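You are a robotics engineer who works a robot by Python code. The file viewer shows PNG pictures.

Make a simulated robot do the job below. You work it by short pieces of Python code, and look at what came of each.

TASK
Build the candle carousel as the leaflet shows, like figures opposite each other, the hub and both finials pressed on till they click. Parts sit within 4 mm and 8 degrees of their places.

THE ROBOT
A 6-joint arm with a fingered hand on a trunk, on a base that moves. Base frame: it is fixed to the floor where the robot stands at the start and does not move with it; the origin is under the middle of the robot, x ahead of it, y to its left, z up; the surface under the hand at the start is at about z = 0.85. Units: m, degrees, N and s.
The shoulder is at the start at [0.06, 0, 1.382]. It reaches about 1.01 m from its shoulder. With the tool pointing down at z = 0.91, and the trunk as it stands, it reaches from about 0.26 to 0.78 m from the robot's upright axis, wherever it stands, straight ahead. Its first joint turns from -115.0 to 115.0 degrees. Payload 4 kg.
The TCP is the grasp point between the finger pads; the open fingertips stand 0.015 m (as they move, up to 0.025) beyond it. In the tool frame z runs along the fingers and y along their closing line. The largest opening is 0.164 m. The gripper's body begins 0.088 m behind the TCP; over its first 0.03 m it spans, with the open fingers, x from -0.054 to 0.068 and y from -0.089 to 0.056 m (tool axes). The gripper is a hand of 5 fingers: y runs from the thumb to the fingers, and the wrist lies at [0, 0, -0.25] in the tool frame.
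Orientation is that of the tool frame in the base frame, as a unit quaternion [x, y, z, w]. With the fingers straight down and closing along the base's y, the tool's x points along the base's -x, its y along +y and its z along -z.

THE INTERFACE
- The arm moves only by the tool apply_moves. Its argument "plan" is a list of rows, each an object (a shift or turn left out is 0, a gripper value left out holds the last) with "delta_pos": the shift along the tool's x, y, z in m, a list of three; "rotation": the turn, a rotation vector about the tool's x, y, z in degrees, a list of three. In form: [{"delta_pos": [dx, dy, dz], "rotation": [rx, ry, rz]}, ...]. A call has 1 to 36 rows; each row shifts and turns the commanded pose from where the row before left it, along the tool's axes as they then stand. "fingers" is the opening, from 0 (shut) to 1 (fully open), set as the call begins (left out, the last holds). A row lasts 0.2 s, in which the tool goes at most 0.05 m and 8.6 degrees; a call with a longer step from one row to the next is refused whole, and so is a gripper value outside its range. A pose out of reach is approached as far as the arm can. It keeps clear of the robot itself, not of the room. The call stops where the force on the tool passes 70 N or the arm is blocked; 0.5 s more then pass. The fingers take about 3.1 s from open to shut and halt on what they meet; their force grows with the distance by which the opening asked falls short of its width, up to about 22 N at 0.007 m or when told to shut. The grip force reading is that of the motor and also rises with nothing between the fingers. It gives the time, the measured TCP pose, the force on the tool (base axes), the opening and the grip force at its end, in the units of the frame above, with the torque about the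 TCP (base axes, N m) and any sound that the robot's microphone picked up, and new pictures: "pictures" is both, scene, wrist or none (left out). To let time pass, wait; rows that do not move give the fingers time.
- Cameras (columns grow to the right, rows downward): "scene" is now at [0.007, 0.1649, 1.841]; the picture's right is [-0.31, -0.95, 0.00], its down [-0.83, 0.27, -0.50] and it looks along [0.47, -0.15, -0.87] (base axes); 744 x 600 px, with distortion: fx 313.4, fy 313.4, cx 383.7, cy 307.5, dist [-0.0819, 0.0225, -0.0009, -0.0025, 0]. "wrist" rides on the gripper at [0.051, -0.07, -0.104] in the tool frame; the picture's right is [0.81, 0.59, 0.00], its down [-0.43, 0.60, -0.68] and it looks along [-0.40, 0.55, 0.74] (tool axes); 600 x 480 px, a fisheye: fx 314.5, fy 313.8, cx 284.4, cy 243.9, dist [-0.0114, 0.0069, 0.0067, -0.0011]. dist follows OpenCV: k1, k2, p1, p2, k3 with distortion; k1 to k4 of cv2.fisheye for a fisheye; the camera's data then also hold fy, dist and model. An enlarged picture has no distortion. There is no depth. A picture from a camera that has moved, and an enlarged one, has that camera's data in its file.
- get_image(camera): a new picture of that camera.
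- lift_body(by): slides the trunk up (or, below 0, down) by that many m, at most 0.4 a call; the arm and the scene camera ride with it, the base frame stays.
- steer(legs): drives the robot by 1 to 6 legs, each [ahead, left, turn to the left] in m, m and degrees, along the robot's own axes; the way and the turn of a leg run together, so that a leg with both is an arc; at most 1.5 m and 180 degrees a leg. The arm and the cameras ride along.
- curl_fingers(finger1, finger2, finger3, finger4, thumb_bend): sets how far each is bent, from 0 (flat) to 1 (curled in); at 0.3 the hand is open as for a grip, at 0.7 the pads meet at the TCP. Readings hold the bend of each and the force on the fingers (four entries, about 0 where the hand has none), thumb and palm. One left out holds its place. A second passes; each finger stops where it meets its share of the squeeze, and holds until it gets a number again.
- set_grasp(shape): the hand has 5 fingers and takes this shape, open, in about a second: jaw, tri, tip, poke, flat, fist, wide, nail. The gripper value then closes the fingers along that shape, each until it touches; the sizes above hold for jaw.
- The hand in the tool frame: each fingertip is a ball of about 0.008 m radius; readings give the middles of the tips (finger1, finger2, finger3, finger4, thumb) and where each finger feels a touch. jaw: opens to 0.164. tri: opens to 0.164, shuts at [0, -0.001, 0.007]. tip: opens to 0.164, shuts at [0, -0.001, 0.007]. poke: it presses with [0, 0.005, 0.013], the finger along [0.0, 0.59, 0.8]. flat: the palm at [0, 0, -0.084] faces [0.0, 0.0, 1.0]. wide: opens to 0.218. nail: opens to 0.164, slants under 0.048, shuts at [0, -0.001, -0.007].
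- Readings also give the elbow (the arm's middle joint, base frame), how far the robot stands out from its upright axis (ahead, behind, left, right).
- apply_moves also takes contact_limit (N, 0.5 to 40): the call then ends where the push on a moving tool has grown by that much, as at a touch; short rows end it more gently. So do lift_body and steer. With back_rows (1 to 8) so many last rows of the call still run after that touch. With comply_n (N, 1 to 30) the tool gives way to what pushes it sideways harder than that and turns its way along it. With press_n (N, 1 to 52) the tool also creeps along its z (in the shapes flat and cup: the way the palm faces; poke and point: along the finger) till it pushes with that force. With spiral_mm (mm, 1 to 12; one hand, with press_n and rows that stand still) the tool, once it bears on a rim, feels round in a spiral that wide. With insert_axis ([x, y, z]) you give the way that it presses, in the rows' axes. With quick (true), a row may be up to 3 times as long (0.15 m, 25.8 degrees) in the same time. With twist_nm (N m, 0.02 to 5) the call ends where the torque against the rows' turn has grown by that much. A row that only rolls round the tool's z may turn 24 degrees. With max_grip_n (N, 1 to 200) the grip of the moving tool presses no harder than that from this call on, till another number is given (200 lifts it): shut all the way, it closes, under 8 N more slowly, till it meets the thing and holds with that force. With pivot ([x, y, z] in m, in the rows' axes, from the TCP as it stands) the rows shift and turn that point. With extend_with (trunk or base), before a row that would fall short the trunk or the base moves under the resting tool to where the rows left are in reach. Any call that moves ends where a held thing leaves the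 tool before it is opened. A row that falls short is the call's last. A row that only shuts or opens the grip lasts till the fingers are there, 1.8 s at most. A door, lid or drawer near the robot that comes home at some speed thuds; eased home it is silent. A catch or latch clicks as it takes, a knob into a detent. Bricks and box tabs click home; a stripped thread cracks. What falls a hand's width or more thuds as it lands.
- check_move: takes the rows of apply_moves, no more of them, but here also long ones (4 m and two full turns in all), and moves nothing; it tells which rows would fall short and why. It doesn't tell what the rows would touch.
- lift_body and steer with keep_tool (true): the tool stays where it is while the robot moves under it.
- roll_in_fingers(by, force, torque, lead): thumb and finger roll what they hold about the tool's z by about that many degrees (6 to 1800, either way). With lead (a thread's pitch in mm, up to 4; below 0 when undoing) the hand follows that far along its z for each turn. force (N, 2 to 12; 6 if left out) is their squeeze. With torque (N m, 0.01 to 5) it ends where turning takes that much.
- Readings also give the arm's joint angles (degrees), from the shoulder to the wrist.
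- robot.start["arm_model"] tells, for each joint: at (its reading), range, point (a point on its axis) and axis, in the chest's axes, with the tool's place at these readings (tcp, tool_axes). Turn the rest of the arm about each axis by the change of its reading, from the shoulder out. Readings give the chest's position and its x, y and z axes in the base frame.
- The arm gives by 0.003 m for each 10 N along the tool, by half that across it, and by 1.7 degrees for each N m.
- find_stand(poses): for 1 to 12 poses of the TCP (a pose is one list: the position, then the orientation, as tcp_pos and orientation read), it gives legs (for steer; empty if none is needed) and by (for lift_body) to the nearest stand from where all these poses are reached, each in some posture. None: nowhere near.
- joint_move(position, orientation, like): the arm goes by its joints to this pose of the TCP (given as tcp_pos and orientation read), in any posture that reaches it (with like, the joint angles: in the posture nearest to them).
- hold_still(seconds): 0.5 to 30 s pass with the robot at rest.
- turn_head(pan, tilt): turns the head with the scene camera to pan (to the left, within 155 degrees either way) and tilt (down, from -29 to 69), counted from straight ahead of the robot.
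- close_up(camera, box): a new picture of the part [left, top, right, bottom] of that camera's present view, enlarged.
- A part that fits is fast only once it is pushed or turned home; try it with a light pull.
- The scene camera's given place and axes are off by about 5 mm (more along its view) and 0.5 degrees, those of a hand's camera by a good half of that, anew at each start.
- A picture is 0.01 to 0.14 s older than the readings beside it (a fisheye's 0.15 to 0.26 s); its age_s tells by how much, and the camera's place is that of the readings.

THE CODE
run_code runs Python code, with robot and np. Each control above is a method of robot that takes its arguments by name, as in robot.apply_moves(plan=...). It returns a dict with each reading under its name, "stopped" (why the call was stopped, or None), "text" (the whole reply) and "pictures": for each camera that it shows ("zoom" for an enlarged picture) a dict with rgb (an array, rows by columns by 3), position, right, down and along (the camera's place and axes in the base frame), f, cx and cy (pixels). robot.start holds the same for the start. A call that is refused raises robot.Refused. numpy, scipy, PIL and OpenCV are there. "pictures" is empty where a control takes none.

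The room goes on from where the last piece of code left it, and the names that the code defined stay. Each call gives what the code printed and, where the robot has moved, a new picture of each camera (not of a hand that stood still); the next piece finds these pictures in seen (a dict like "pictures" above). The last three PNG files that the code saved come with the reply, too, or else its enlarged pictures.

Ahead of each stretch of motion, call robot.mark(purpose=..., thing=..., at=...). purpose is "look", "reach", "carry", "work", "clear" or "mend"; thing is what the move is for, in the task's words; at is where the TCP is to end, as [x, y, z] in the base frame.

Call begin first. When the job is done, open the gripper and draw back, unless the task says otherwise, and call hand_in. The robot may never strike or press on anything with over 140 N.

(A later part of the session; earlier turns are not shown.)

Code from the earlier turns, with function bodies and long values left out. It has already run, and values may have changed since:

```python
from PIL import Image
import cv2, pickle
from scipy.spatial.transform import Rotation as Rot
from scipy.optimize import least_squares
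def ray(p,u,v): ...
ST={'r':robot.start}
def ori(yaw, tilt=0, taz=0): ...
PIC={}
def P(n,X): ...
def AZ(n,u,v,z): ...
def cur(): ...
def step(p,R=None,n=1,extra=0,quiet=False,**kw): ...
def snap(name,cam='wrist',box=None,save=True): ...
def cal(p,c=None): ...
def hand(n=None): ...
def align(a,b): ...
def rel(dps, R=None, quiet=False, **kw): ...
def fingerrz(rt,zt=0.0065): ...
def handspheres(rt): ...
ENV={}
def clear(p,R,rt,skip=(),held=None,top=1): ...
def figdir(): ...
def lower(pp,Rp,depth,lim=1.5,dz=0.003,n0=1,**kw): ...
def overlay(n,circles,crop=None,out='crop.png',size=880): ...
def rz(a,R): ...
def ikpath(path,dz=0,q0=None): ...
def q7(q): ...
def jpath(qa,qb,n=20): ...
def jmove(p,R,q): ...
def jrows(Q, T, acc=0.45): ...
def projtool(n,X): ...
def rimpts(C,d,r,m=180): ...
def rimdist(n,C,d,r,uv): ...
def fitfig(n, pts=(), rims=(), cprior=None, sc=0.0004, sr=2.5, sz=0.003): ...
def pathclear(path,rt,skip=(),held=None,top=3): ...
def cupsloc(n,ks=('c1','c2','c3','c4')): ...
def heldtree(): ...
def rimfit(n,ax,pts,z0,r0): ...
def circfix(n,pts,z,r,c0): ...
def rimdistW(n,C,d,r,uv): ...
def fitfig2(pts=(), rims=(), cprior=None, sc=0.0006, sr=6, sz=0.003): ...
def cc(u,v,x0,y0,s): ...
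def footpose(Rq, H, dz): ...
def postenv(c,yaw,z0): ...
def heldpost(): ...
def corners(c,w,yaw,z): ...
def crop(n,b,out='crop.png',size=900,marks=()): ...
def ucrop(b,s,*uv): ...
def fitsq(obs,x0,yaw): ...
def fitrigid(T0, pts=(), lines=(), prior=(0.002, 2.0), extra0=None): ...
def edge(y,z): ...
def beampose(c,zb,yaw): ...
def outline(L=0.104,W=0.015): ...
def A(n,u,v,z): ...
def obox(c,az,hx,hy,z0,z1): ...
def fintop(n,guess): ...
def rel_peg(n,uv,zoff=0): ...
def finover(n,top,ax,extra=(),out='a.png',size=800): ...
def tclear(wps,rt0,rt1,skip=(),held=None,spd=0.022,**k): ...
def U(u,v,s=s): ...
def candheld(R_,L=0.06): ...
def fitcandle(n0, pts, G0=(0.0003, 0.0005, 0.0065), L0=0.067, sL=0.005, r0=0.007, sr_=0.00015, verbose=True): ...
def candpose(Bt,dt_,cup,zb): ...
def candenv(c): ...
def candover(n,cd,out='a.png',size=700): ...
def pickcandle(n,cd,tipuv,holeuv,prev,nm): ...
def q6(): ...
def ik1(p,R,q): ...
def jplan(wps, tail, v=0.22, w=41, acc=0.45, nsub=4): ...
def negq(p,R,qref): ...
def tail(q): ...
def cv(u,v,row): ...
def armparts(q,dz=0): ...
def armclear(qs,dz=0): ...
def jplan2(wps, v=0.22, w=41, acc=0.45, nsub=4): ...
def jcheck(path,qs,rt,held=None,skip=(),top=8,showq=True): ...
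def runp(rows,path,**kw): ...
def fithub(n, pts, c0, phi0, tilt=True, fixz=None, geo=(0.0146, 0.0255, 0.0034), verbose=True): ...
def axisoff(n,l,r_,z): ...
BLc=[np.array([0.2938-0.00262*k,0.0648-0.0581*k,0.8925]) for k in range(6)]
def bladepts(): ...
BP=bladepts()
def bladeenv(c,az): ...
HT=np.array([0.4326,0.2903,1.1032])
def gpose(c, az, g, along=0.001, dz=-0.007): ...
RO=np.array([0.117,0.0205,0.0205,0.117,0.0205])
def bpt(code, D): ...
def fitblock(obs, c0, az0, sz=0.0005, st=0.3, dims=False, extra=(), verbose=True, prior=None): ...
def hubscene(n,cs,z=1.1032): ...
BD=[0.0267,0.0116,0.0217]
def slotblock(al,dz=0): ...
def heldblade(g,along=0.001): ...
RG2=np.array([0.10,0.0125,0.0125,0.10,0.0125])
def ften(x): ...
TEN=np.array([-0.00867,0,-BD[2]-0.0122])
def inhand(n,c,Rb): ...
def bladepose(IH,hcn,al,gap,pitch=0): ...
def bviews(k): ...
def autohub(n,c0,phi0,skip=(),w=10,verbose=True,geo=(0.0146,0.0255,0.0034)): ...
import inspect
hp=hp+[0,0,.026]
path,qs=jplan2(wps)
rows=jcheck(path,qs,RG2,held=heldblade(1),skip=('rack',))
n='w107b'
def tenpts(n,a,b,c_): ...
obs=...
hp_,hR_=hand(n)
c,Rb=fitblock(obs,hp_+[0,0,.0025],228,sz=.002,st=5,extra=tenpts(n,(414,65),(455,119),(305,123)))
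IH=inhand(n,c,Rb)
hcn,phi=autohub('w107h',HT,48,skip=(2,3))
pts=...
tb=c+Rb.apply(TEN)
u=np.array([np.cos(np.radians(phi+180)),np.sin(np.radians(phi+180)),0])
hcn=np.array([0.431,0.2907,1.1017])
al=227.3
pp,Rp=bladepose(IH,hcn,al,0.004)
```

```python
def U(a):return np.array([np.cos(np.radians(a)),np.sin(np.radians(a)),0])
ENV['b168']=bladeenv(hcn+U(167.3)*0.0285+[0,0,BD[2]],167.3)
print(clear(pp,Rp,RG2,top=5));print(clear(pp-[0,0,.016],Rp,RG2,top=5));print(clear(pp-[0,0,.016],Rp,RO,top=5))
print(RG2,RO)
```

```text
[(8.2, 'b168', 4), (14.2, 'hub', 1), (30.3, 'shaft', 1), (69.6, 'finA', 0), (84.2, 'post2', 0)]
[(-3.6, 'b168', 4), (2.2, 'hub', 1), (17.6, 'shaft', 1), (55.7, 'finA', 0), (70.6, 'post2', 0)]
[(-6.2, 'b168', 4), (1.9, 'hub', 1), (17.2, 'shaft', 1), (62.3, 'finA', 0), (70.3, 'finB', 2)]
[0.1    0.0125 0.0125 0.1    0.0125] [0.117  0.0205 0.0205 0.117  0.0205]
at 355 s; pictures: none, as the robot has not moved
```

```python
print(np.round(BP*1000,1))
S=handspheres(RG2);print(np.round(S[S[:,4]==4]*1000,1))
def boxd(X,c,az,D=BD):
    Y=Rot.from_euler('z',-az,degrees=True).apply(X-c)+[0,0,D[2]/2];q=np.abs(Y)-np.array(D)/2
    return np.linalg.norm(np.maximum(q,0),axis=1)+np.minimum(q.max(1),0)
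cb=hcn+U(167.3)*0.0285+[0,0,BD[2]]
for nm,rt in(('grip',RG2),('open',RO)):
    S=handspheres(rt);S=S[S[:,4]==4];X=Rp.apply(S[:,:3])+pp-[0,0,.016]
    print(nm,np.round((boxd(X,cb,167.3)-S[:,3])*1000,1))
```

```text
[[ -9.5   0.   -5.5   5.8]
 [ -9.5   0.  -11.    5.8]
 [ -9.5   0.  -16.5   5.8]
 [ -3.2   0.   -5.5   5.8]
 [ -3.2   0.  -11.    5.8]
 [ -3.2   0.  -16.5   5.8]
 [  3.2   0.   -5.5   5.8]
 [  3.2   0.  -11.    5.8]
 [  3.2   0.  -16.5   5.8]
 [  9.5   0.   -5.5   5.8]
 [  9.5   0.  -11.    5.8]
 [  9.5   0.  -16.5   5.8]
 [ -9.    0.  -28.    5. ]
 [ 12.    5.3 -11.7   2. ]
 [ 12.   -0.   -8.    2. ]
 [ 12.   -5.3  -4.3   2. ]
 [ 16.    6.2 -12.3   2. ]
 [ 16.   -0.   -8.    2. ]
 [ 16.   -6.2  -3.7   2. ]
 [ 20.    7.1 -12.9   2. ]
 [ 20.    2.4  -9.6   2. ]
 [ 20.   -2.4  -6.4   2. ]
 [ 20.   -7.1  -3.1   2. ]
 [ 24.    7.9 -13.6   2. ]
 [ 24.    2.6  -9.9   2. ]
 [ 24.   -2.6  -6.1   2. ]
 [ 24.   -7.9  -2.4   2. ]
 [ 28.    8.8 -14.2   2. ]
 [ 28.    2.9 -10.1   2. ]
 [ 28.   -2.9  -5.9   2. ]
 [ 28.   -8.8  -1.8   2. ]
 [ 32.    9.7 -14.8   2. ]
 [ 32.    4.8 -11.4   2. ]
 [ 32.   -0.   -8.    2. ]
 [ 32.   -4.8  -4.6   2. ]
 [ 32.   -9.7  -1.2   2. ]
 [ 36.   10.5 -15.4   2. ]
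 [ 36.    5.3 -11.7   2. ]
 [ 36.   -0.   -8.    2. ]
 [ 36.   -5.3  -4.3   2. ]
 [ 36.  -10.5  -0.6   2. ]
 [ 40.   11.4 -16.    2. ]
 [ 40.    6.8 -12.8   2. ]
 [ 40.    2.3  -9.6   2. ]
 [ 40.   -2.3  -6.4   2. ]
 [ 40.   -6.8  -3.2   2. ]
 [ 40.  -11.4  -0.    2. ]
 [ 44.   12.3 -16.6   2. ]
 [ 44.    7.4 -13.2   2. ]
 [ 44.    2.5  -9.7   2. ]
 [ 44.   -2.5  -6.3   2. ]
 [ 44.   -7.4  -2.8   2. ]
 [ 44.  -12.3   0.6   2. ]
 [ 48.   13.1 -17.2   2. ]
 [ 48.    8.8 -14.1   2. ]
 [ 48.    4.4 -11.1   2. ]
 [ 48.   -0.   -8.    2. ]
 [ 48.   -4.4  -4.9   2. ]
 [ 48.   -8.8  -1.9   2. ]
 [ 48.  -13.1   1.2   2. ]
 [ 52.   14.  -17.8   2. ]
 [ 52.    9.3 -14.5   2. ]
 [ 52.    4.7 -11.3   2. ]
 [ 52.   -0.   -8.    2. ]
 [ 52.   -4.7  -4.7   2. ]
 [ 52.   -9.3  -1.5   2. ]
 [ 52.  -14.    1.8   2. ]
 [ 56.   14.9 -18.4   2. ]
 [ 56.    9.9 -14.9   2. ]
 [ 56.    5.  -11.5   2. ]
 [ 56.   -0.   -8.    2. ]
 [ 56.   -5.   -4.5   2. ]
 [ 56.   -9.9  -1.1   2. ]
 [ 56.  -14.9   2.4   2. ]
 [ 60.   15.7 -19.    2. ]
 [ 60.   11.2 -15.9   2. ]
 [ 60.    6.7 -12.7   2. ]
 [ 60.    2.2  -9.6   2. ]
 [ 60.   -2.2  -6.4   2. ]
 [ 60.   -6.7  -3.3   2. ]
 [ 60.  -11.2  -0.1   2. ]
 [ 60.  -15.7   3.    2. ]
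 [ 64.   16.6 -19.6   2. ]
 [ 64.   11.9 -16.3   2. ]
 [ 64.    7.1 -13.    2. ]
 [ 64.    2.4  -9.7   2. ]
 [ 64.   -2.4  -6.3   2. ]
 [ 64.   -7.1  -3.    2. ]
 [ 64.  -11.9   0.3   2. ]
 [ 64.  -16.6   3.6   2. ]
 [ 68.   17.5 -20.2   2. ]
 [ 68.   13.1 -17.2   2. ]
 [ 68.    8.7 -14.1   2. ]
 [ 68.    4.4 -11.1   2. ]
 [ 68.   -0.   -8.    2. ]
 [ 68.   -4.4  -4.9   2. ]
 [ 68.   -8.7  -1.9   2. ]
 [ 68.  -13.1   1.2   2. ]
 [ 68.  -17.5   4.2   2. ]
 [ 72.   18.3 -20.8   2. ]
 [ 72.   13.8 -17.6   2. ]
 [ 72.    9.2 -14.4   2. ]
 [ 72.    4.6 -11.2   2. ]
 [ 72.   -0.   -8.    2. ]
 [ 72.   -4.6  -4.8   2. ]
 [ 72.   -9.2  -1.6   2. ]
 [ 72.  -13.8   1.6   2. ]
 [ 72.  -18.3   4.8   2. ]
 [ 76.   19.2 -21.4   2. ]
 [ 76.   14.4 -18.1   2. ]
 [ 76.    9.6 -14.7   2. ]
 [ 76.    4.8 -11.4   2. ]
 [ 76.   -0.   -8.    2. ]
 [ 76.   -4.8  -4.6   2. ]
 [ 76.   -9.6  -1.3   2. ]
 [ 76.  -14.4   2.1   2. ]
 [ 76.  -19.2   5.4   2. ]
 [ 80.   20.1 -22.1   2. ]
 [ 80.   15.6 -18.9   2. ]
 [ 80.   11.1 -15.8   2. ]
 [ 80.    6.7 -12.7   2. ]
 [ 80.    2.2  -9.6   2. ]
 [ 80.   -2.2  -6.4   2. ]
 [ 80.   -6.7  -3.3   2. ]
 [ 80.  -11.1  -0.2   2. ]
 [ 80.  -15.6   2.9   2. ]
 [ 80.  -20.1   6.1   2. ]
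 [ 84.   17.5 -20.2   2. ]
 [ 84.   13.1 -17.2   2. ]
 [ 84.    8.7 -14.1   2. ]
 [ 84.    4.4 -11.1   2. ]
 [ 84.   -0.   -8.    2. ]
 [ 84.   -4.4  -4.9   2. ]
 [ 84.   -8.7  -1.9   2. ]
 [ 84.  -13.1   1.2   2. ]
 [ 84.  -17.5   4.2   2. ]
 [ 88.   14.9 -18.4   2. ]
 [ 88.    9.9 -15.    2. ]
 [ 88.    5.  -11.5   2. ]
 [ 88.   -0.   -8.    2. ]
 [ 88.   -5.   -4.5   2. ]
 [ 88.   -9.9  -1.    2. ]
 [ 88.  -14.9   2.4   2. ]
 [ 92.   12.3 -16.6   2. ]
 [ 92.    7.4 -13.2   2. ]
 [ 92.    2.5  -9.7   2. ]
 [ 92.   -2.5  -6.3   2. ]
 [ 92.   -7.4  -2.8   2. ]
 [ 92.  -12.3   0.6   2. ]]
[[  -0.   -46.   -88.    11.5 4000. ]
 [  -0.   -45.5  -78.8   11.5 4000. ]
 [  -0.   -44.9  -69.7   11.5 4000. ]
 [  -0.   -44.4  -60.5   11.5 4000. ]
 [  -0.   -43.9  -51.4   11.5 4000. ]
 [  -0.   -43.4  -42.2   11.5 4000. ]
 [  -0.   -42.8  -33.1   11.5 4000. ]
 [  -0.   -38.7  -25.7   11.  4000. ]
 [  -0.   -34.6  -18.2   11.  4000. ]
 [  -0.   -30.5  -10.8   11.  4000. ]
 [  -0.   -26.4   -3.3   11.  4000. ]
 [  -0.   -21.7   -0.1    9.  4000. ]
 [  -0.   -17.1    3.2    9.  4000. ]
 [  -0.   -12.5    6.5    9.  4000. ]]
grip [73.3 64.2 55.2 46.1 37.1 28.1 19.2 11.8  4.1 -2.6 -5.2 -0.7  1.8  4.4]
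open [73.3 64.3 55.4 46.6 37.9 29.4 21.3 13.7  5.6 -2.5 -8.7 -4.6 -2.1  0.5]
at 355 s; pictures: none, as the robot has not moved
```

```python
print(ST['r']['fingertips'],ST['r']['bend'])
snap('w107t','wrist',box=[170,140,330,280],save=False)
def ovsph(n,S,out='a.png',sc=1.5,cols=None):
    im=cv2.resize(PIC[n]['rgb'],None,fx=sc,fy=sc,interpolation=cv2.INTER_CUBIC);hp_,hR_=hand(n);o=ray(cal(n),300,300)[0]
    for i,s in enumerate(S):
        C=hR_.apply(s[:3])+hp_;d=C-o;D=np.linalg.norm(d);d/=D;B=align([0,0,1],d).as_matrix();t=np.arange(0,6.283,.05)
        rr=s[3]/np.sqrt(1-(s[3]/D)**2)
        for u in P(n,C+rr*np.c_[np.cos(t),np.sin(t),0*t]@B.T):cv2.circle(im,(int(round(u[0]*sc)),int(round(u[1]*sc))),1,[(255,255,0),(255,0,255),(0,255,255),(255,80,0)][i%4],-1)
        u=P(n,C);cv2.circle(im,(int(round(u[0]*sc)),int(round(u[1]*sc))),3,[(255,255,0),(255,0,255),(0,255,255),(255,80,0)][i%4],-1)
    Image.fromarray(im).save(out)
J=fingerrz(0.0128);print(J)
ovsph('w107t',[[0,-J[1][0],J[1][1],0.011],[0,-J[2][0],J[2][1],0.009],[0,-J[3][0],J[3][1],0.008]])
```

```text
[[0.0901, -0.0293, 0.0048], [0.0068, 0.0097, 0.0052], [-0.0058, 0.0098, 0.0037], [-0.0903, -0.0281, 0.0046], [-0.0002, -0.0131, 0.0056]] [0.26, 0.69, 0.69, 0.26, 0.66]
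[[ 0.046  -0.088 ]
 [ 0.0431 -0.0331]
 [ 0.0267 -0.0033]
 [ 0.0128  0.0065]]
at 355 s; pictures: a.png
```

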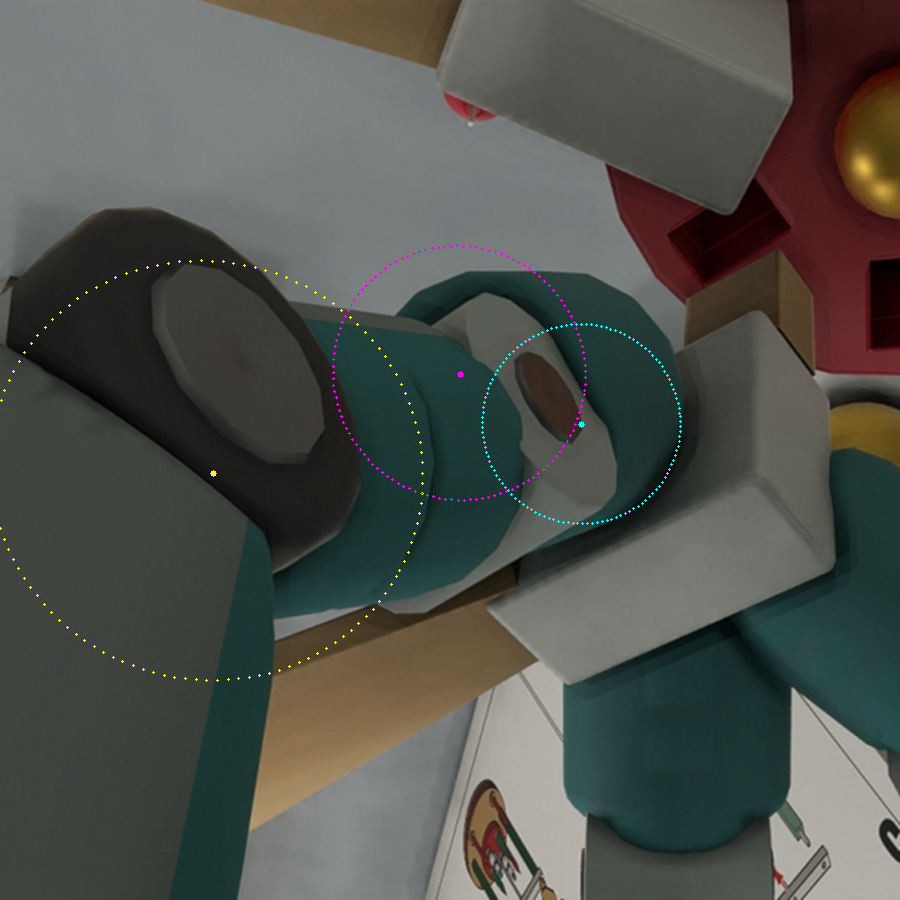

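```python
n='w107t';hp_,hR_=hand(n)
def rayt(n,u,v):
    hp_,hR_=hand(n);o,e=ray(cal(n),u,v);return hR_.inv().apply(o-hp_),hR_.inv().apply(e)
for nm,uv in(('DIPcap',(550,398)),('PIPcap',(238,362))):
    o,e=rayt(n,uv[0]/1.5,uv[1]/1.5)
    for w in(0.008,0.010,0.012,0.014):print(nm,w,np.round((o+e*(w-o[0])/e[0])*1000,1))
sil=np.array([(400,316),(425,290),(470,272),(590,274),(640,305),(675,360),(686,420),(670,470),(620,512)])/1.5
Rr=[rayt(n,*s) for s in sil]
def segd(o,e,a,b):
    t=np.linspace(0,1,40)[:,None];X=a+(b-a)*t-o;return np.linalg.norm(X-np.outer(X@e,e),axis=1).min()
def f(x):return [(segd(o,e,np.array([0,x[0],x[1]]),np.array([0,x[2],x[3]]))-x[4])*1000 for o,e in Rr]
s=least_squares(f,[-0.022,-0.003,-0.014,0.005,0.010],x_scale=0.001);print(s.x*1000,np.round(s.fun,2))
def f(x):return [(segd(o,e,np.array([0,x[0],x[1]]),np.array([0,x[0],x[1]]))-x[2])*1000 for o,e in Rr]
s=least_squares(f,[-0.018,0.0,0.010],x_scale=0.001);print(s.x*1000,np.round(s.fun,2))
snap('s107b','scene',box=[300,262,372,330],save=False);Image.fromarray(PIC['s107b']['rgb']).save('a.png')
```

```text
DIPcap 0.008 [  8.  -25.8 -12.3]
DIPcap 0.01 [ 10.  -28.  -16.7]
DIPcap 0.012 [ 12.  -30.3 -21.1]
DIPcap 0.014 [ 14.  -32.5 -25.6]
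PIPcap 0.008 [  8.  -48.3 -36.3]
PIPcap 0.01 [ 10.  -49.5 -39.5]
PIPcap 0.012 [ 12.  -50.6 -42.8]
PIPcap 0.014 [ 14.  -51.8 -46.1]
[-21.6192  -1.5789 -15.9125   5.8954  10.2143] [-0.06  0.11 -0.05  0.16 -0.11 -0.24  0.15  0.25 -0.19]
[-19.0143   1.7031  11.4379] [ 0.41  0.25 -0.47 -0.47 -0.06  0.22  0.58  0.36 -0.82]
at 355 s; pictures: a.png
```

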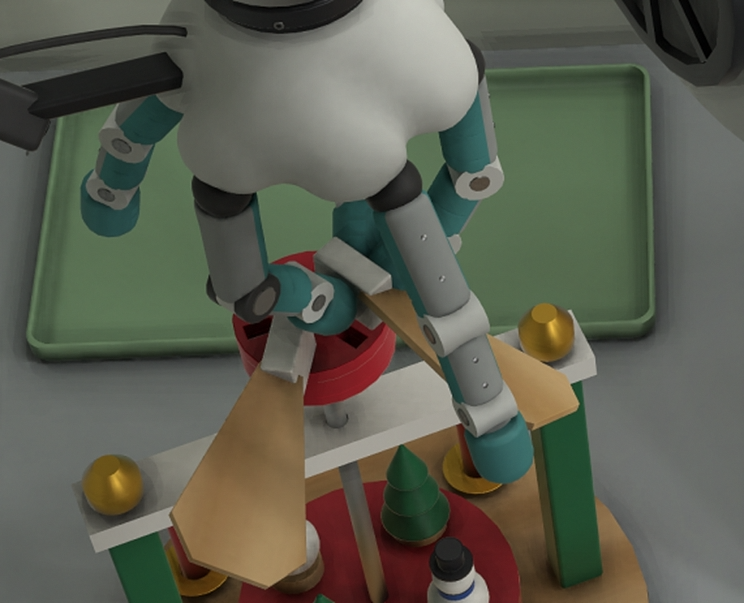

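```python
def thumbS(dy=0):
    K=np.array([[-15.9,5.9,10.2],[-21.6,-1.6,10.2],[-27,-14.5,9.5],[-49,-39,10.5]])/1000;out=[]
    for a,b in zip(K[:-1],K[1:]):
        for t in np.linspace(0,1,6):
            x=a+(b-a)*t;out.append([0,x[0]-dy,x[1],x[2]])
    return np.array(out)
def bladeR(al,pitch=0,roll=0):return Rot.from_euler('z',al,degrees=True)*Rot.from_euler('y',pitch,degrees=True)*Rot.from_euler('x',roll,degrees=True)
def bladepose2(IH,hcn,al,gap,pitch=0,yaw=0,roll=0):
    Rb=bladeR(al+yaw,pitch,roll);Rh=Rb*IH[1].inv();tb=hcn+U(al)*0.02005+[0,0,gap]
    return tb-Rh.apply(IH[0]+IH[1].apply(TEN)),Rh
# neighbour's actual pose from the picture
snap('w107n','wrist',box=[235,95,325,175],save=False);Image.fromarray(PIC['w107n']['rgb']).save('a.png')
for pitch,yaw in((0,0),(2.5,0),(2.5,1.5),(3,2)):
    p,R=bladepose2(IH,hcn,227.3,-0.012,pitch,yaw);S=thumbS();X=R.apply(S[:,:3])+p
    print(pitch,yaw,np.round((boxd(X,cb,167.3)-S[:,3])*1000,1)[:14])
```

```text
0 0 [ 1.5  0.8  0.1 -0.6 -1.3 -2.  -2.  -2.5 -2.1 -0.9  0.8  2.9  2.9  6.8]
2.5 0 [ 2.4  1.8  1.1  0.5 -0.1 -0.8 -0.8 -1.2 -1.  -0.1  1.4  3.3  3.3  6.8]
2.5 1.5 [ 2.9  2.3  1.7  1.   0.4 -0.2 -0.2 -0.6 -0.4  0.4  1.9  3.7  3.7  7. ]
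3 2 [ 3.2  2.6  2.   1.5  0.9  0.3  0.3 -0.1 -0.   0.8  2.2  3.9  3.9  7.1]
at 355 s; pictures: a.png
```

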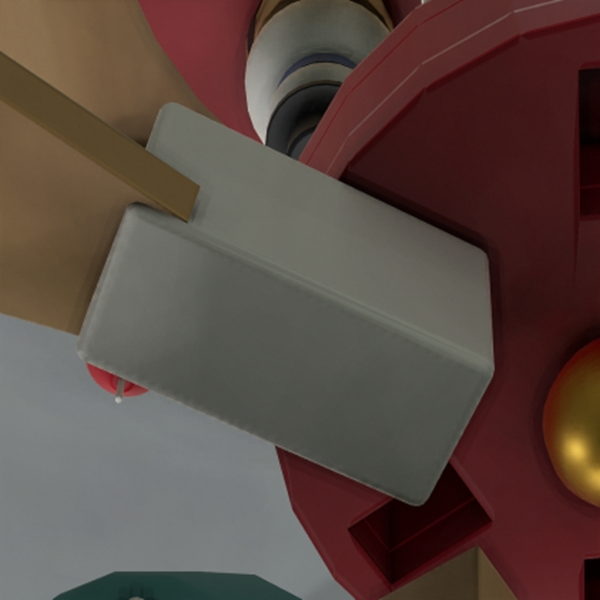

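```python
al=227.3
pp,Rp=bladepose2(IH,hcn,al,0.004,2.5,1.2);print(pp)
r=step(pp,Rp,n=3)
bviews(108)
```

```text
[0.4122 0.2685 1.1371]
pose [0.4129 0.2681 1.1376] z [ 0.0006 -0.056  -0.9984] yaw -129.98 {'stopped': None, 'tcp_pos': [0.4139, 0.2673, 1.1381], 'contact_force': [0.6, -0.9, 0.1], 'ft_torque': [0.0, 0.01, -0.01], 'opening': 0.015, 'grasp_force': 12.0, 'finger forces': [0.1, 6.9, 6.4, 0.4, 10.3, 0.0], 'joint angles': [-26.7, 54.9, 0.0, 74.2, -3.6, 52.1, 68.6]}
  extra {'touch': [None, [0.0063, 0.0049, 0.0046], [-0.007, 0.006, 0.006], [-0.0834, -0.023, -0.0019], [0.0001, -0.0077, 0.0052]]}
  err mm [ 0.6214 -0.3329  0.5336]
at 357 s; pictures: scene, wrist, a.png
```

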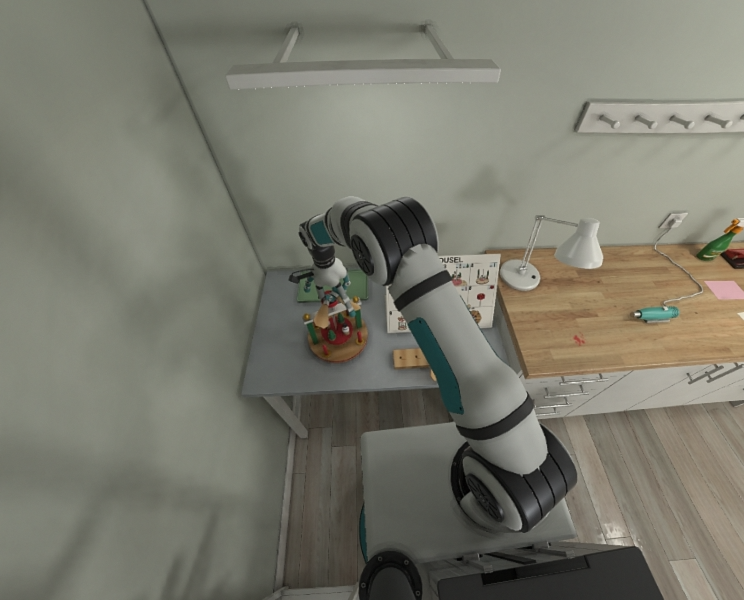

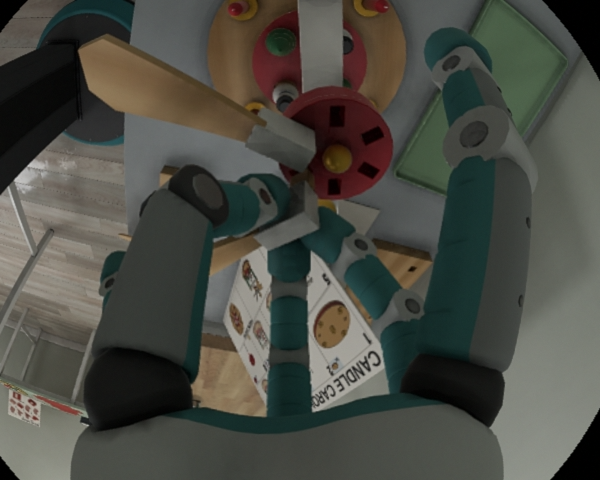

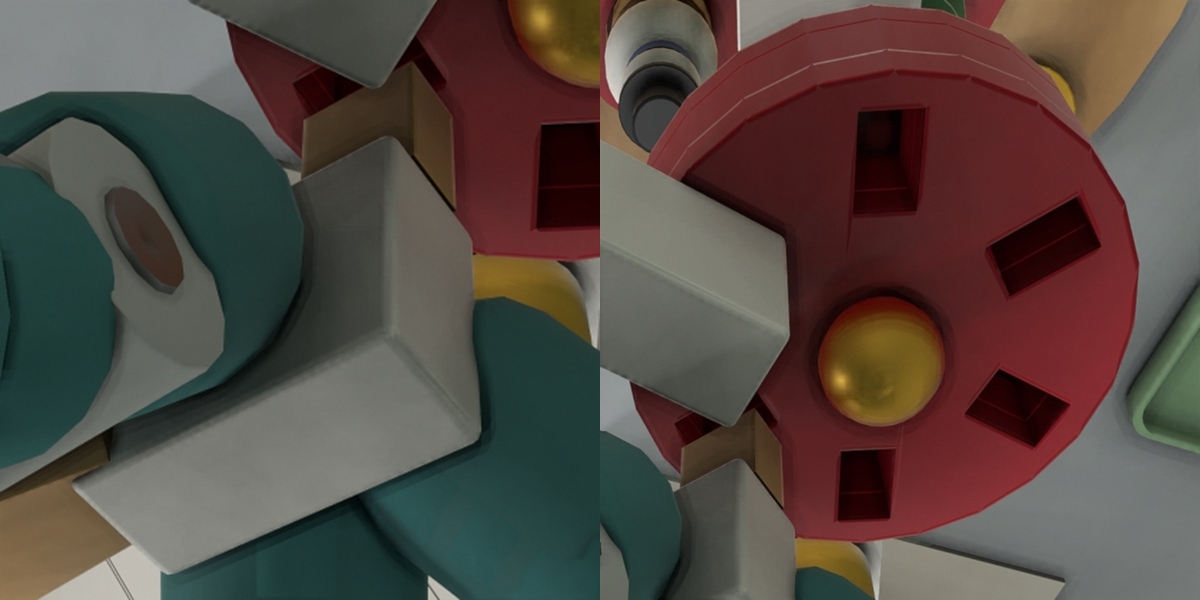

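```python
n='w108b'
obs=[(n,(-1,-1,0),388,334),(n,(-1,1,0),482,441),(n,(-1,-1,-1),387,134),(n,(1,-1,0),72,483),(n,(1,1,0),164,577),(n,(-1,1,-1),472,238)]
hp_,hR_=hand(n)
c,Rb=fitblock(obs,hp_+[0,0,.002],228,sz=.002,st=5,extra=tenpts(n,(413,62),(454,116),(304,120)))
IH=inhand(n,c,Rb);print(IH[0]*1000)
h1,phi=autohub('w108h',hcn,47.3,skip=(2,3))
pts=np.array([(859,110),(929,105),(919,211),(853,215),(1081,193),(1102,246),(1009,297),(986,247),(998,368),(1071,404),(1036,448),(965,413),(841,451),(895,448),(889,520),(837,521),(673,422)])-[600,0]
h2,Rh2,phi2=fithub('w108h',pts,hcn,47.3)
tb=c+Rb.apply(TEN)
for h,ph in((h1,phi),(h2,phi2)):print('tenon-slot',bladeR(ph+180).inv().apply(tb-h-U(ph+180)*0.02005)*1000)
```

```text
block [0.4114 0.2679 1.1396] az,roll,pitch [228.71  -0.36   2.83] [] res [ 0.6  0.5 -0.2 -1.4 -0.5 -0.1  1.4  1.  -0.4 -1.4 -1.   0.9  1.8  0.7 -0.4 -0.6 -0.7  0.3 -0.1  0.  -0.  -0.5 -0.1 -0.   0.3  0.1  0.  -0.  -0.1  0.6] sd [0.13 0.33 0.38 0.35 0.32 0.27]
[-1.1767 -0.8724 -1.9231]
w108h auto hub [0.4312 0.2904 1.1007] 47.44 n 91 inl 0.79
w108h hub top [0.4311 0.2908 1.1014] phi 47.13 tilt [-0.67  0.22] rms px 0.91 n 17
tenon-slot [-0.4413  0.2693  5.4376]
tenon-slot [-0.2181  0.6891  4.8056]
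at 357 s; pictures: none, as the robot has not moved
```

```python
p0,R0=cur();pp=p0+bladeR(227.3).apply([0.0003,-0.00045,-0.001])
r=lower(pp,R0,0.019,lim=2.5,dz=0.002)
bviews(109)
```

```text
pose [0.4125 0.2691 1.1217] z [ 0.0002 -0.0559 -0.9984] yaw -129.96 {'stopped': "stopped in row 11: the force on the tool changed by as much as was asked; the commanded pose now lies on the row's line, as far along as the tool got", 'tcp_pos': [0.4129, 0.2697, 1.1219], 'contact_force': [0.2, -0.4, 0.0], 'ft_torque': [-0.03, -0.01, -0.02], 'opening': 0.0149, 'grasp_force': 12.0, 'finger forces': [0.0, 7.3, 6.8, 0.5, 11.1, 0.0], 'joint angles': [-26.8, 56.6, 0.0, 73.7, -3.6, 51.0, 68.8]}
  extra {'touch': [None, [0.0072, 0.0048, 0.005], [-0.008, 0.0061, 0.0059], [-0.0834, -0.0233, -0.001], [-0.0003, -0.0079, 0.0046]], 'stopped in row 11': "the force on the tool changed by as much as was asked; the commanded pose now lies on the row's line, as far along as the tool got"}
  sank mm [  0.2104   0.897  -14.9376]
at 359 s; pictures: scene, wrist, a.png
```

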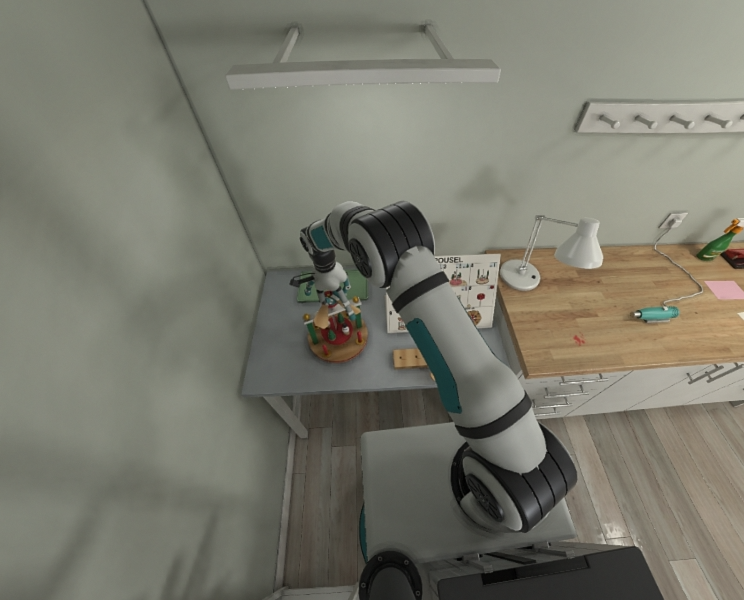

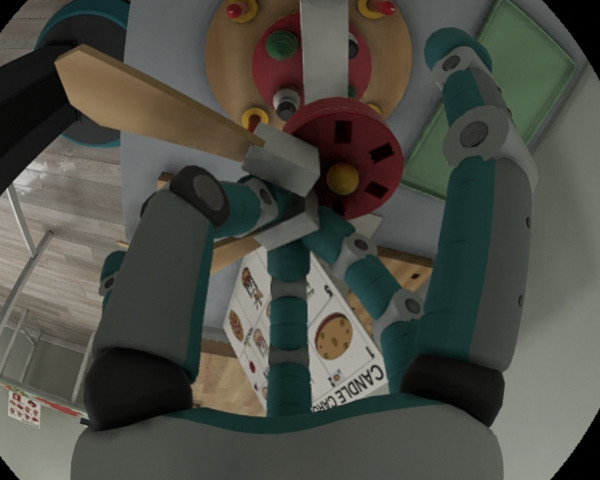

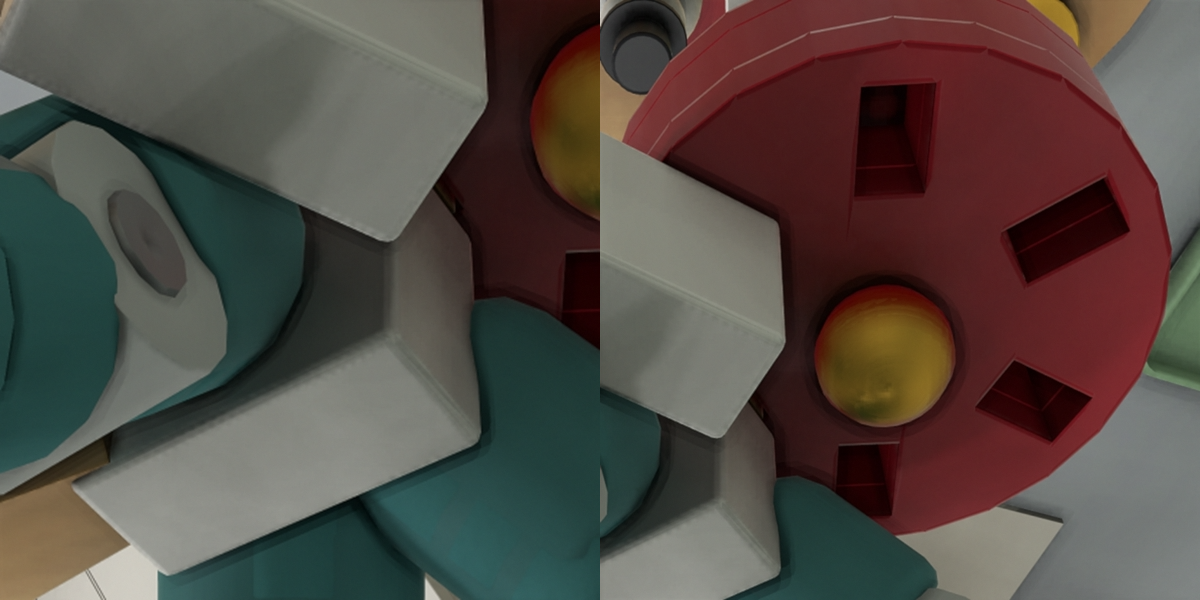

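```python
n='w109b'
obs=[(n,(-1,-1,0),389,334),(n,(-1,1,0),483,441),(n,(1,-1,0),72,483),(n,(1,1,0),164,577),(n,(-1,1,-1),472,238)]
hp_,hR_=hand(n)
c=hR_.apply(IH[0])+hp_;Rb=hR_*IH[1]
pts=np.array([(862,86),(938,81),(927,197),(854,198),(1107,174),(1130,230),(1027,285),(1002,232),(1015,358),(1093,398),(1051,442),(976,405),(837,445),(898,443),(891,515)])-[600,0]
h2,Rh2,phi2=fithub('w109h',pts,hcn,47.3)
tb=c+Rb.apply(TEN)
print('tenon-slot',bladeR(phi2+180).inv().apply(tb-h2-U(phi2+180)*0.02005)*1000)
snap('s109','scene',box=[300,275,364,335],save=False);Image.fromarray(PIC['s109']['rgb']).save('a.png')
```

```text
w109h hub top [0.431  0.2918 1.1027] phi 47.36 tilt [-0.42  0.58] rms px 1.31 n 15
tenon-slot [ -0.0832   0.3874 -12.4532]
at 359 s; pictures: a.png
```

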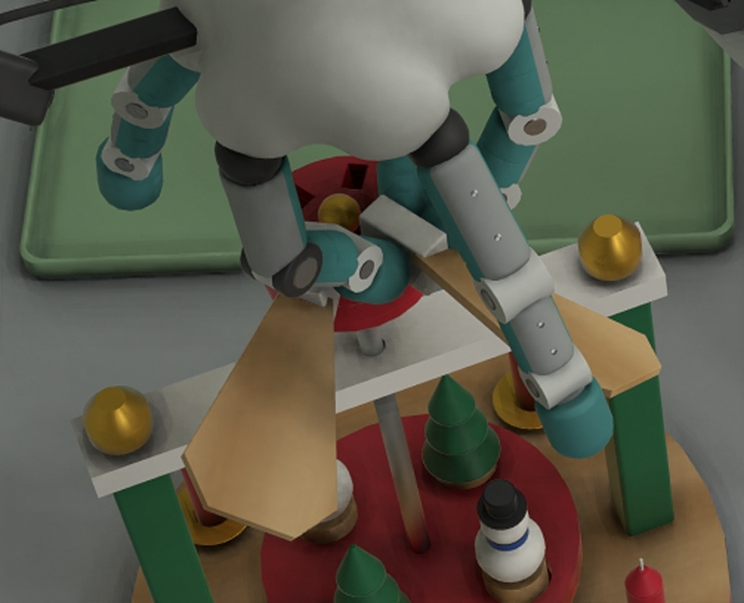

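```python
p0,R0=cur()
robot.mark(purpose='clear',thing='blade',at=[float(x) for x in p0+[0,0,.03]])
r=rel([R0.apply([0,0.0018,0])+U(227.3)*0.0008,[0,0,0]],fingers=0.115);print(r['fingertips'])
bviews(110)
```

```text
pose [0.4125 0.2676 1.122 ] z [ 0.0003 -0.0564 -0.9984] yaw -129.98 {'stopped': None, 'tcp_pos': [0.4118, 0.2673, 1.1226], 'contact_force': [0.1, 0.6, -0.3], 'ft_torque': [-0.01, 0.01, -0.01], 'opening': 0.0193, 'grasp_force': 0.0, 'finger forces': [0.0, 0.2, 0.5, 0.3, 0.3, 0.0], 'joint angles': [-26.7, 56.4, 0.0, 74.0, -3.6, 50.9, 68.7]}
  extra {'touch': [None, None, [-0.0095, 0.0047, 0.008], None, [-0.0001, -0.0082, 0.0062]]}
  moved mm [-0.0369 -1.5722  0.2715]
[[0.0901, -0.0293, 0.0048], [0.0082, 0.012, 0.0056], [-0.0081, 0.012, 0.0053], [-0.0904, -0.0291, 0.0045], [0.0001, -0.0145, 0.005]]
at 360 s; pictures: scene, wrist, a.png
```

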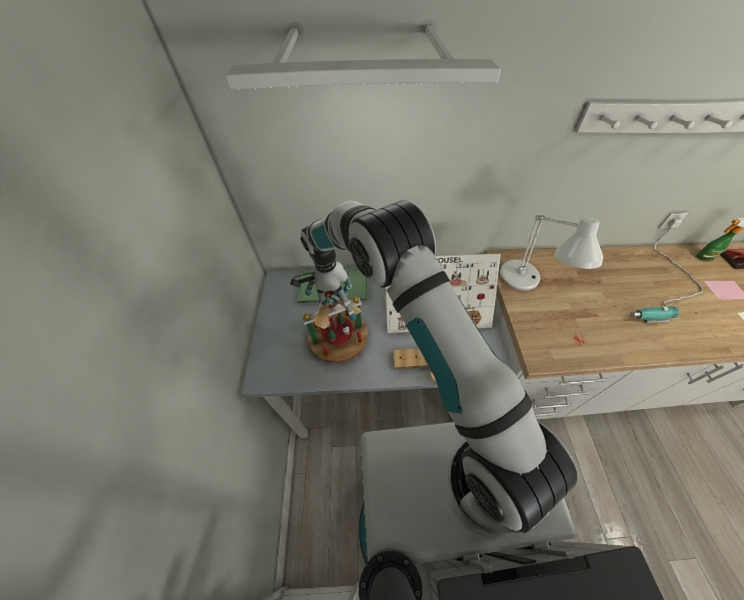

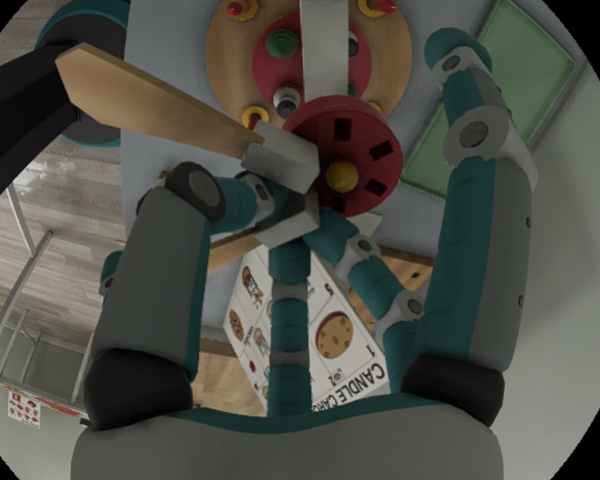

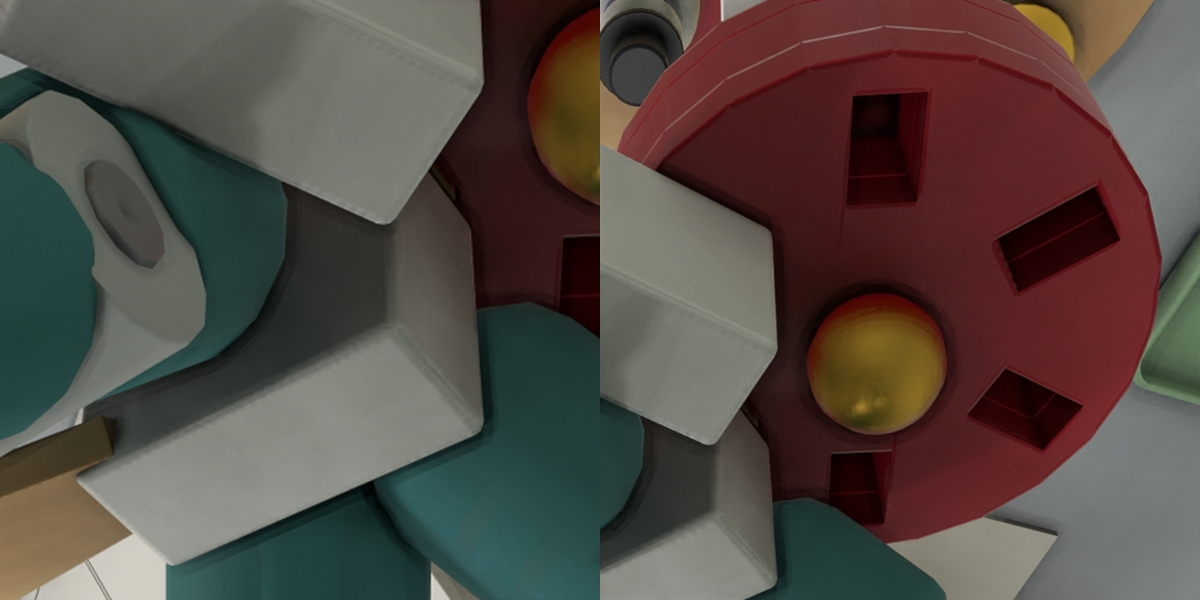

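```python
ENV['b228']=bladeenv(hcn+U(227.3)*0.0285+[0,0,BD[2]],227.3)
p0,R0=cur()
hv,Rv=gpose(BLc[2],177.5,1,0.004,-0.0055);hv=hv+[0,0,.033];print(hv)
wps=[(p0+U(227.3)*0.0015+R0.apply([0,0.0008,0])+[0,0,.004],R0,.02),(p0+U(227.3)*0.003+R0.apply([0,0.0008,0])+[0,0,.022],R0,.06),(p0+U(240)*0.02+[0,0,.05],ori(-135),.2),([0.345,0.11,1.15],ori(-158),.22),(hv+[0.003,0.012,.09],Rv,.22),(hv,Rv,.15)]
path,qs=jplan2(wps)
rows=jcheck(path,qs,RO)
print([np.round(np.array(x['delta_pos'])*1000,1).tolist() for x in rows[:5]])
```

```text
[ 0.2845 -0.0526  0.9265]
[[-27, 57, 73, -4, 51, 69], [-26, 55, 74, -3, 52, 69], [-24, 49, 82, -1, 49, 70], [-18, 42, 95, 0, 43, 76], [-12, 40, 105, 0, 35, 81], [-5, 43, 109, 0, 27, 85], [2, 49, 111, 0, 20, 87], [5, 57, 108, 0, 15, 87], [5, 63, 104, 1, 12, 86]]
clearance [(-3.5, 'b168', 4, 0), (2.9, 'b228', 4, 2), (3.1, 'hub', 1, 0), (18.9, 'shaft', 1, 0), (22.8, 'blade2', 1, 18), (30.9, 'blade3', 2, 18), (40.5, 'rack', 2, 18), (48.9, 'leaflet', 0, 18)]
arm to lamp (0.2, 4, 8, array([0.096, 0.11 , 1.648]))
18 rows; max 6.26 0.042 every row is in reach
[[-0.3, 0.1, -0.7], [-0.8, 0.4, -3.0], [-1.9, 0.7, -7.9], [-7.0, 2.1, -13.9], [-21.7, 7.3, -13.7]]
at 360 s; pictures: scene, wrist
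```

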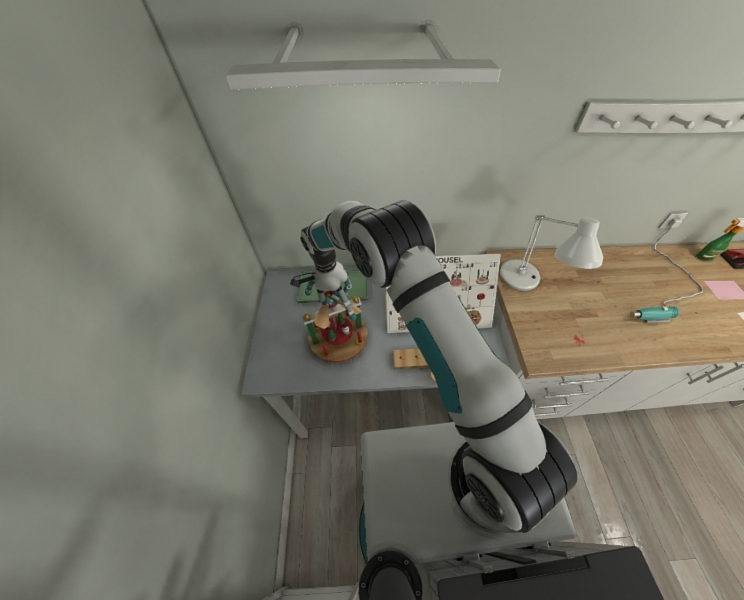

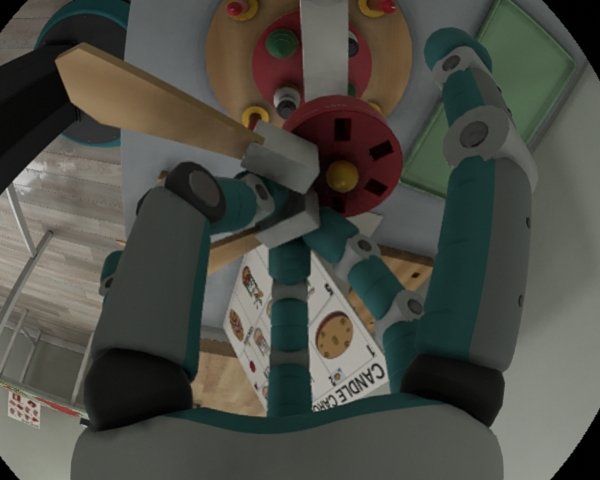

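```python
o=U(227.3);y=R0.apply([0,1,0]);z=np.array([0,0,1.])
r=rel([o*0.0006+y*0.0005+z*0.0005,o*0.001+y*0.0003+z*0.003,o*0.001+z*0.007,o*0.001+z*0.011,o*0.001+z*0.009],fingers=0.14);print(r['fingertips'])
bviews(111)
```

```text
pose [0.4099 0.2633 1.1529] z [ 0.0003 -0.0566 -0.9984] yaw -129.94 {'stopped': None, 'tcp_pos': [0.4102, 0.2629, 1.1528], 'contact_force': [0.2, 0.1, -0.3], 'ft_torque': [0.02, 0.0, 0.0], 'opening': 0.0229, 'grasp_force': 0.0, 'finger forces': [0.0, 0.0, 0.0, 0.0, 0.1, 0.0], 'joint angles': [-26.4, 52.6, 0.0, 76.0, -3.5, 52.7, 68.3]}
  moved mm [-2.6306 -4.2655 30.8901]
[[0.1124, -0.0356, -0.0103], [0.0114, 0.0154, 0.0069], [-0.0118, 0.0158, 0.0057], [-0.1122, -0.036, -0.0101], [0.0003, -0.0194, 0.0056]]
at 362 s; pictures: scene, wrist, a.png
```

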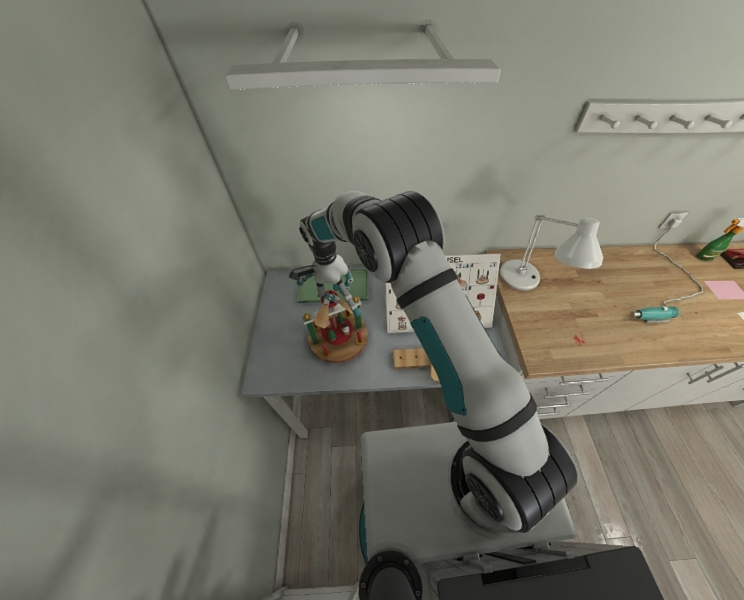

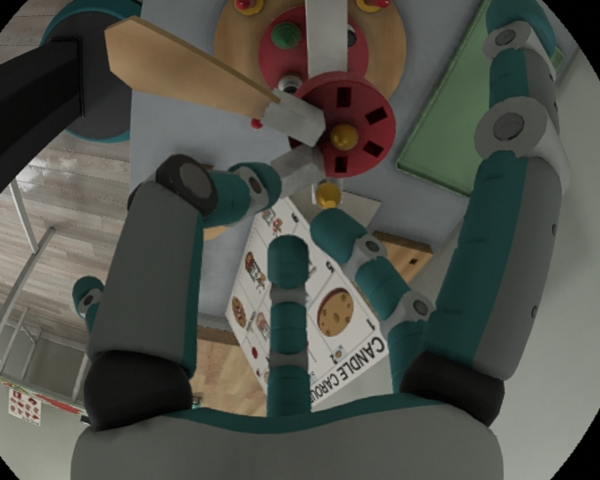

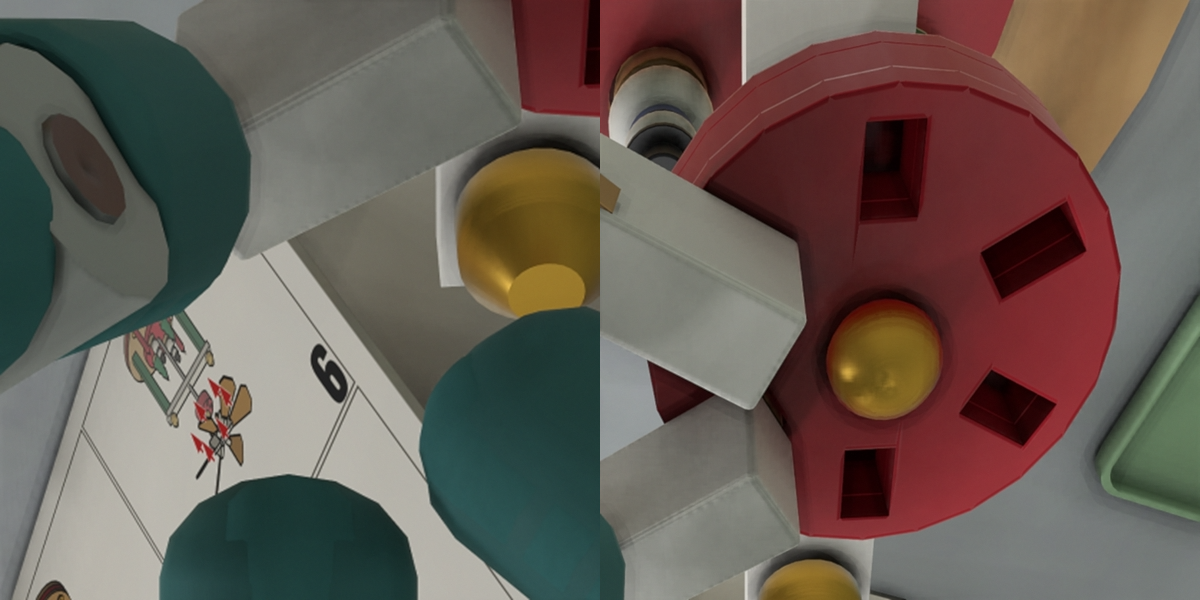

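```python
hcn,phi=autohub('w111h',hcn,47.3,skip=(2,3))
p0,R0=cur()
wps=[(p0+U(240)*0.03+[0,0,.015],ori(-137),.2),([0.345,0.11,1.15],ori(-158),.22),(hv+[0.003,0.012,.09],Rv,.22),(hv,Rv,.15)]
path,qs=jplan2(wps)
rows=jcheck(path,qs,RO)
robot.mark(purpose='reach',thing='blade',at=[float(x) for x in hv-[0,0,.033]])
r=runp(rows,path,fingers=0.16)
def rackview(k,i):
    uu=P(snapn('w%d'%k),BLc[i]-[0,0,.008]);snap('w%dz'%k,'wrist',box=[uu[0]-45,uu[1]-45,uu[0]+45,uu[1]+45],save=False);Image.fromarray(PIC['w%dz'%k]['rgb']).save('a.png')
def snapn(n):snap(n,'wrist',save=False);return n
rackview(112,2)
```

```text
w111h auto hub [0.4321 0.2913 1.1006] 47.66 n 96 inl 0.75
[[-26, 52, 77, -3, 52, 69], [-22, 45, 89, 0, 46, 73], [-15, 40, 100, 0, 39, 79], [-9, 41, 107, 0, 32, 83], [-2, 46, 111, 0, 24, 86], [4, 53, 110, 0, 17, 88], [5, 61, 106, 0, 13, 87], [5, 64, 104, 1, 12, 86]]
clearance [(17.9, 'b228', 4, 0), (20.9, 'b168', 4, 0), (22.8, 'blade2', 1, 15), (29.6, 'hub', 1, 0), (30.9, 'blade3', 2, 15), (40.5, 'rack', 2, 15), (46.7, 'shaft', 1, 0), (48.9, 'leaflet', 0, 15)]
arm to lamp (0.202, 2, 8, array([0.089, 0.094, 1.665]))
15 rows; max 6.56 0.042 every row is in reach
pose [ 0.2837 -0.053   0.9281] z [-0.0029 -0.0018 -1.    ] yaw 177.52 {'stopped': None, 'tcp_pos': [0.2837, -0.0529, 0.928], 'contact_force': [-0.1, -0.1, -0.3], 'ft_torque': [0.01, 0.04, 0.03], 'opening': 0.027, 'grasp_force': 0.0, 'finger forces': [0.0, 0.0, 0.0, 0.0, 0.0, 0.1], 'joint angles': [5.1, 63.5, 0.0, 104.4, -0.5, 12.1, 87.5]}
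err [-0.753  -0.3753  1.6292] [-0.1055  0.1681  0.0218]
at 366 s; pictures: scene, wrist, a.png
```

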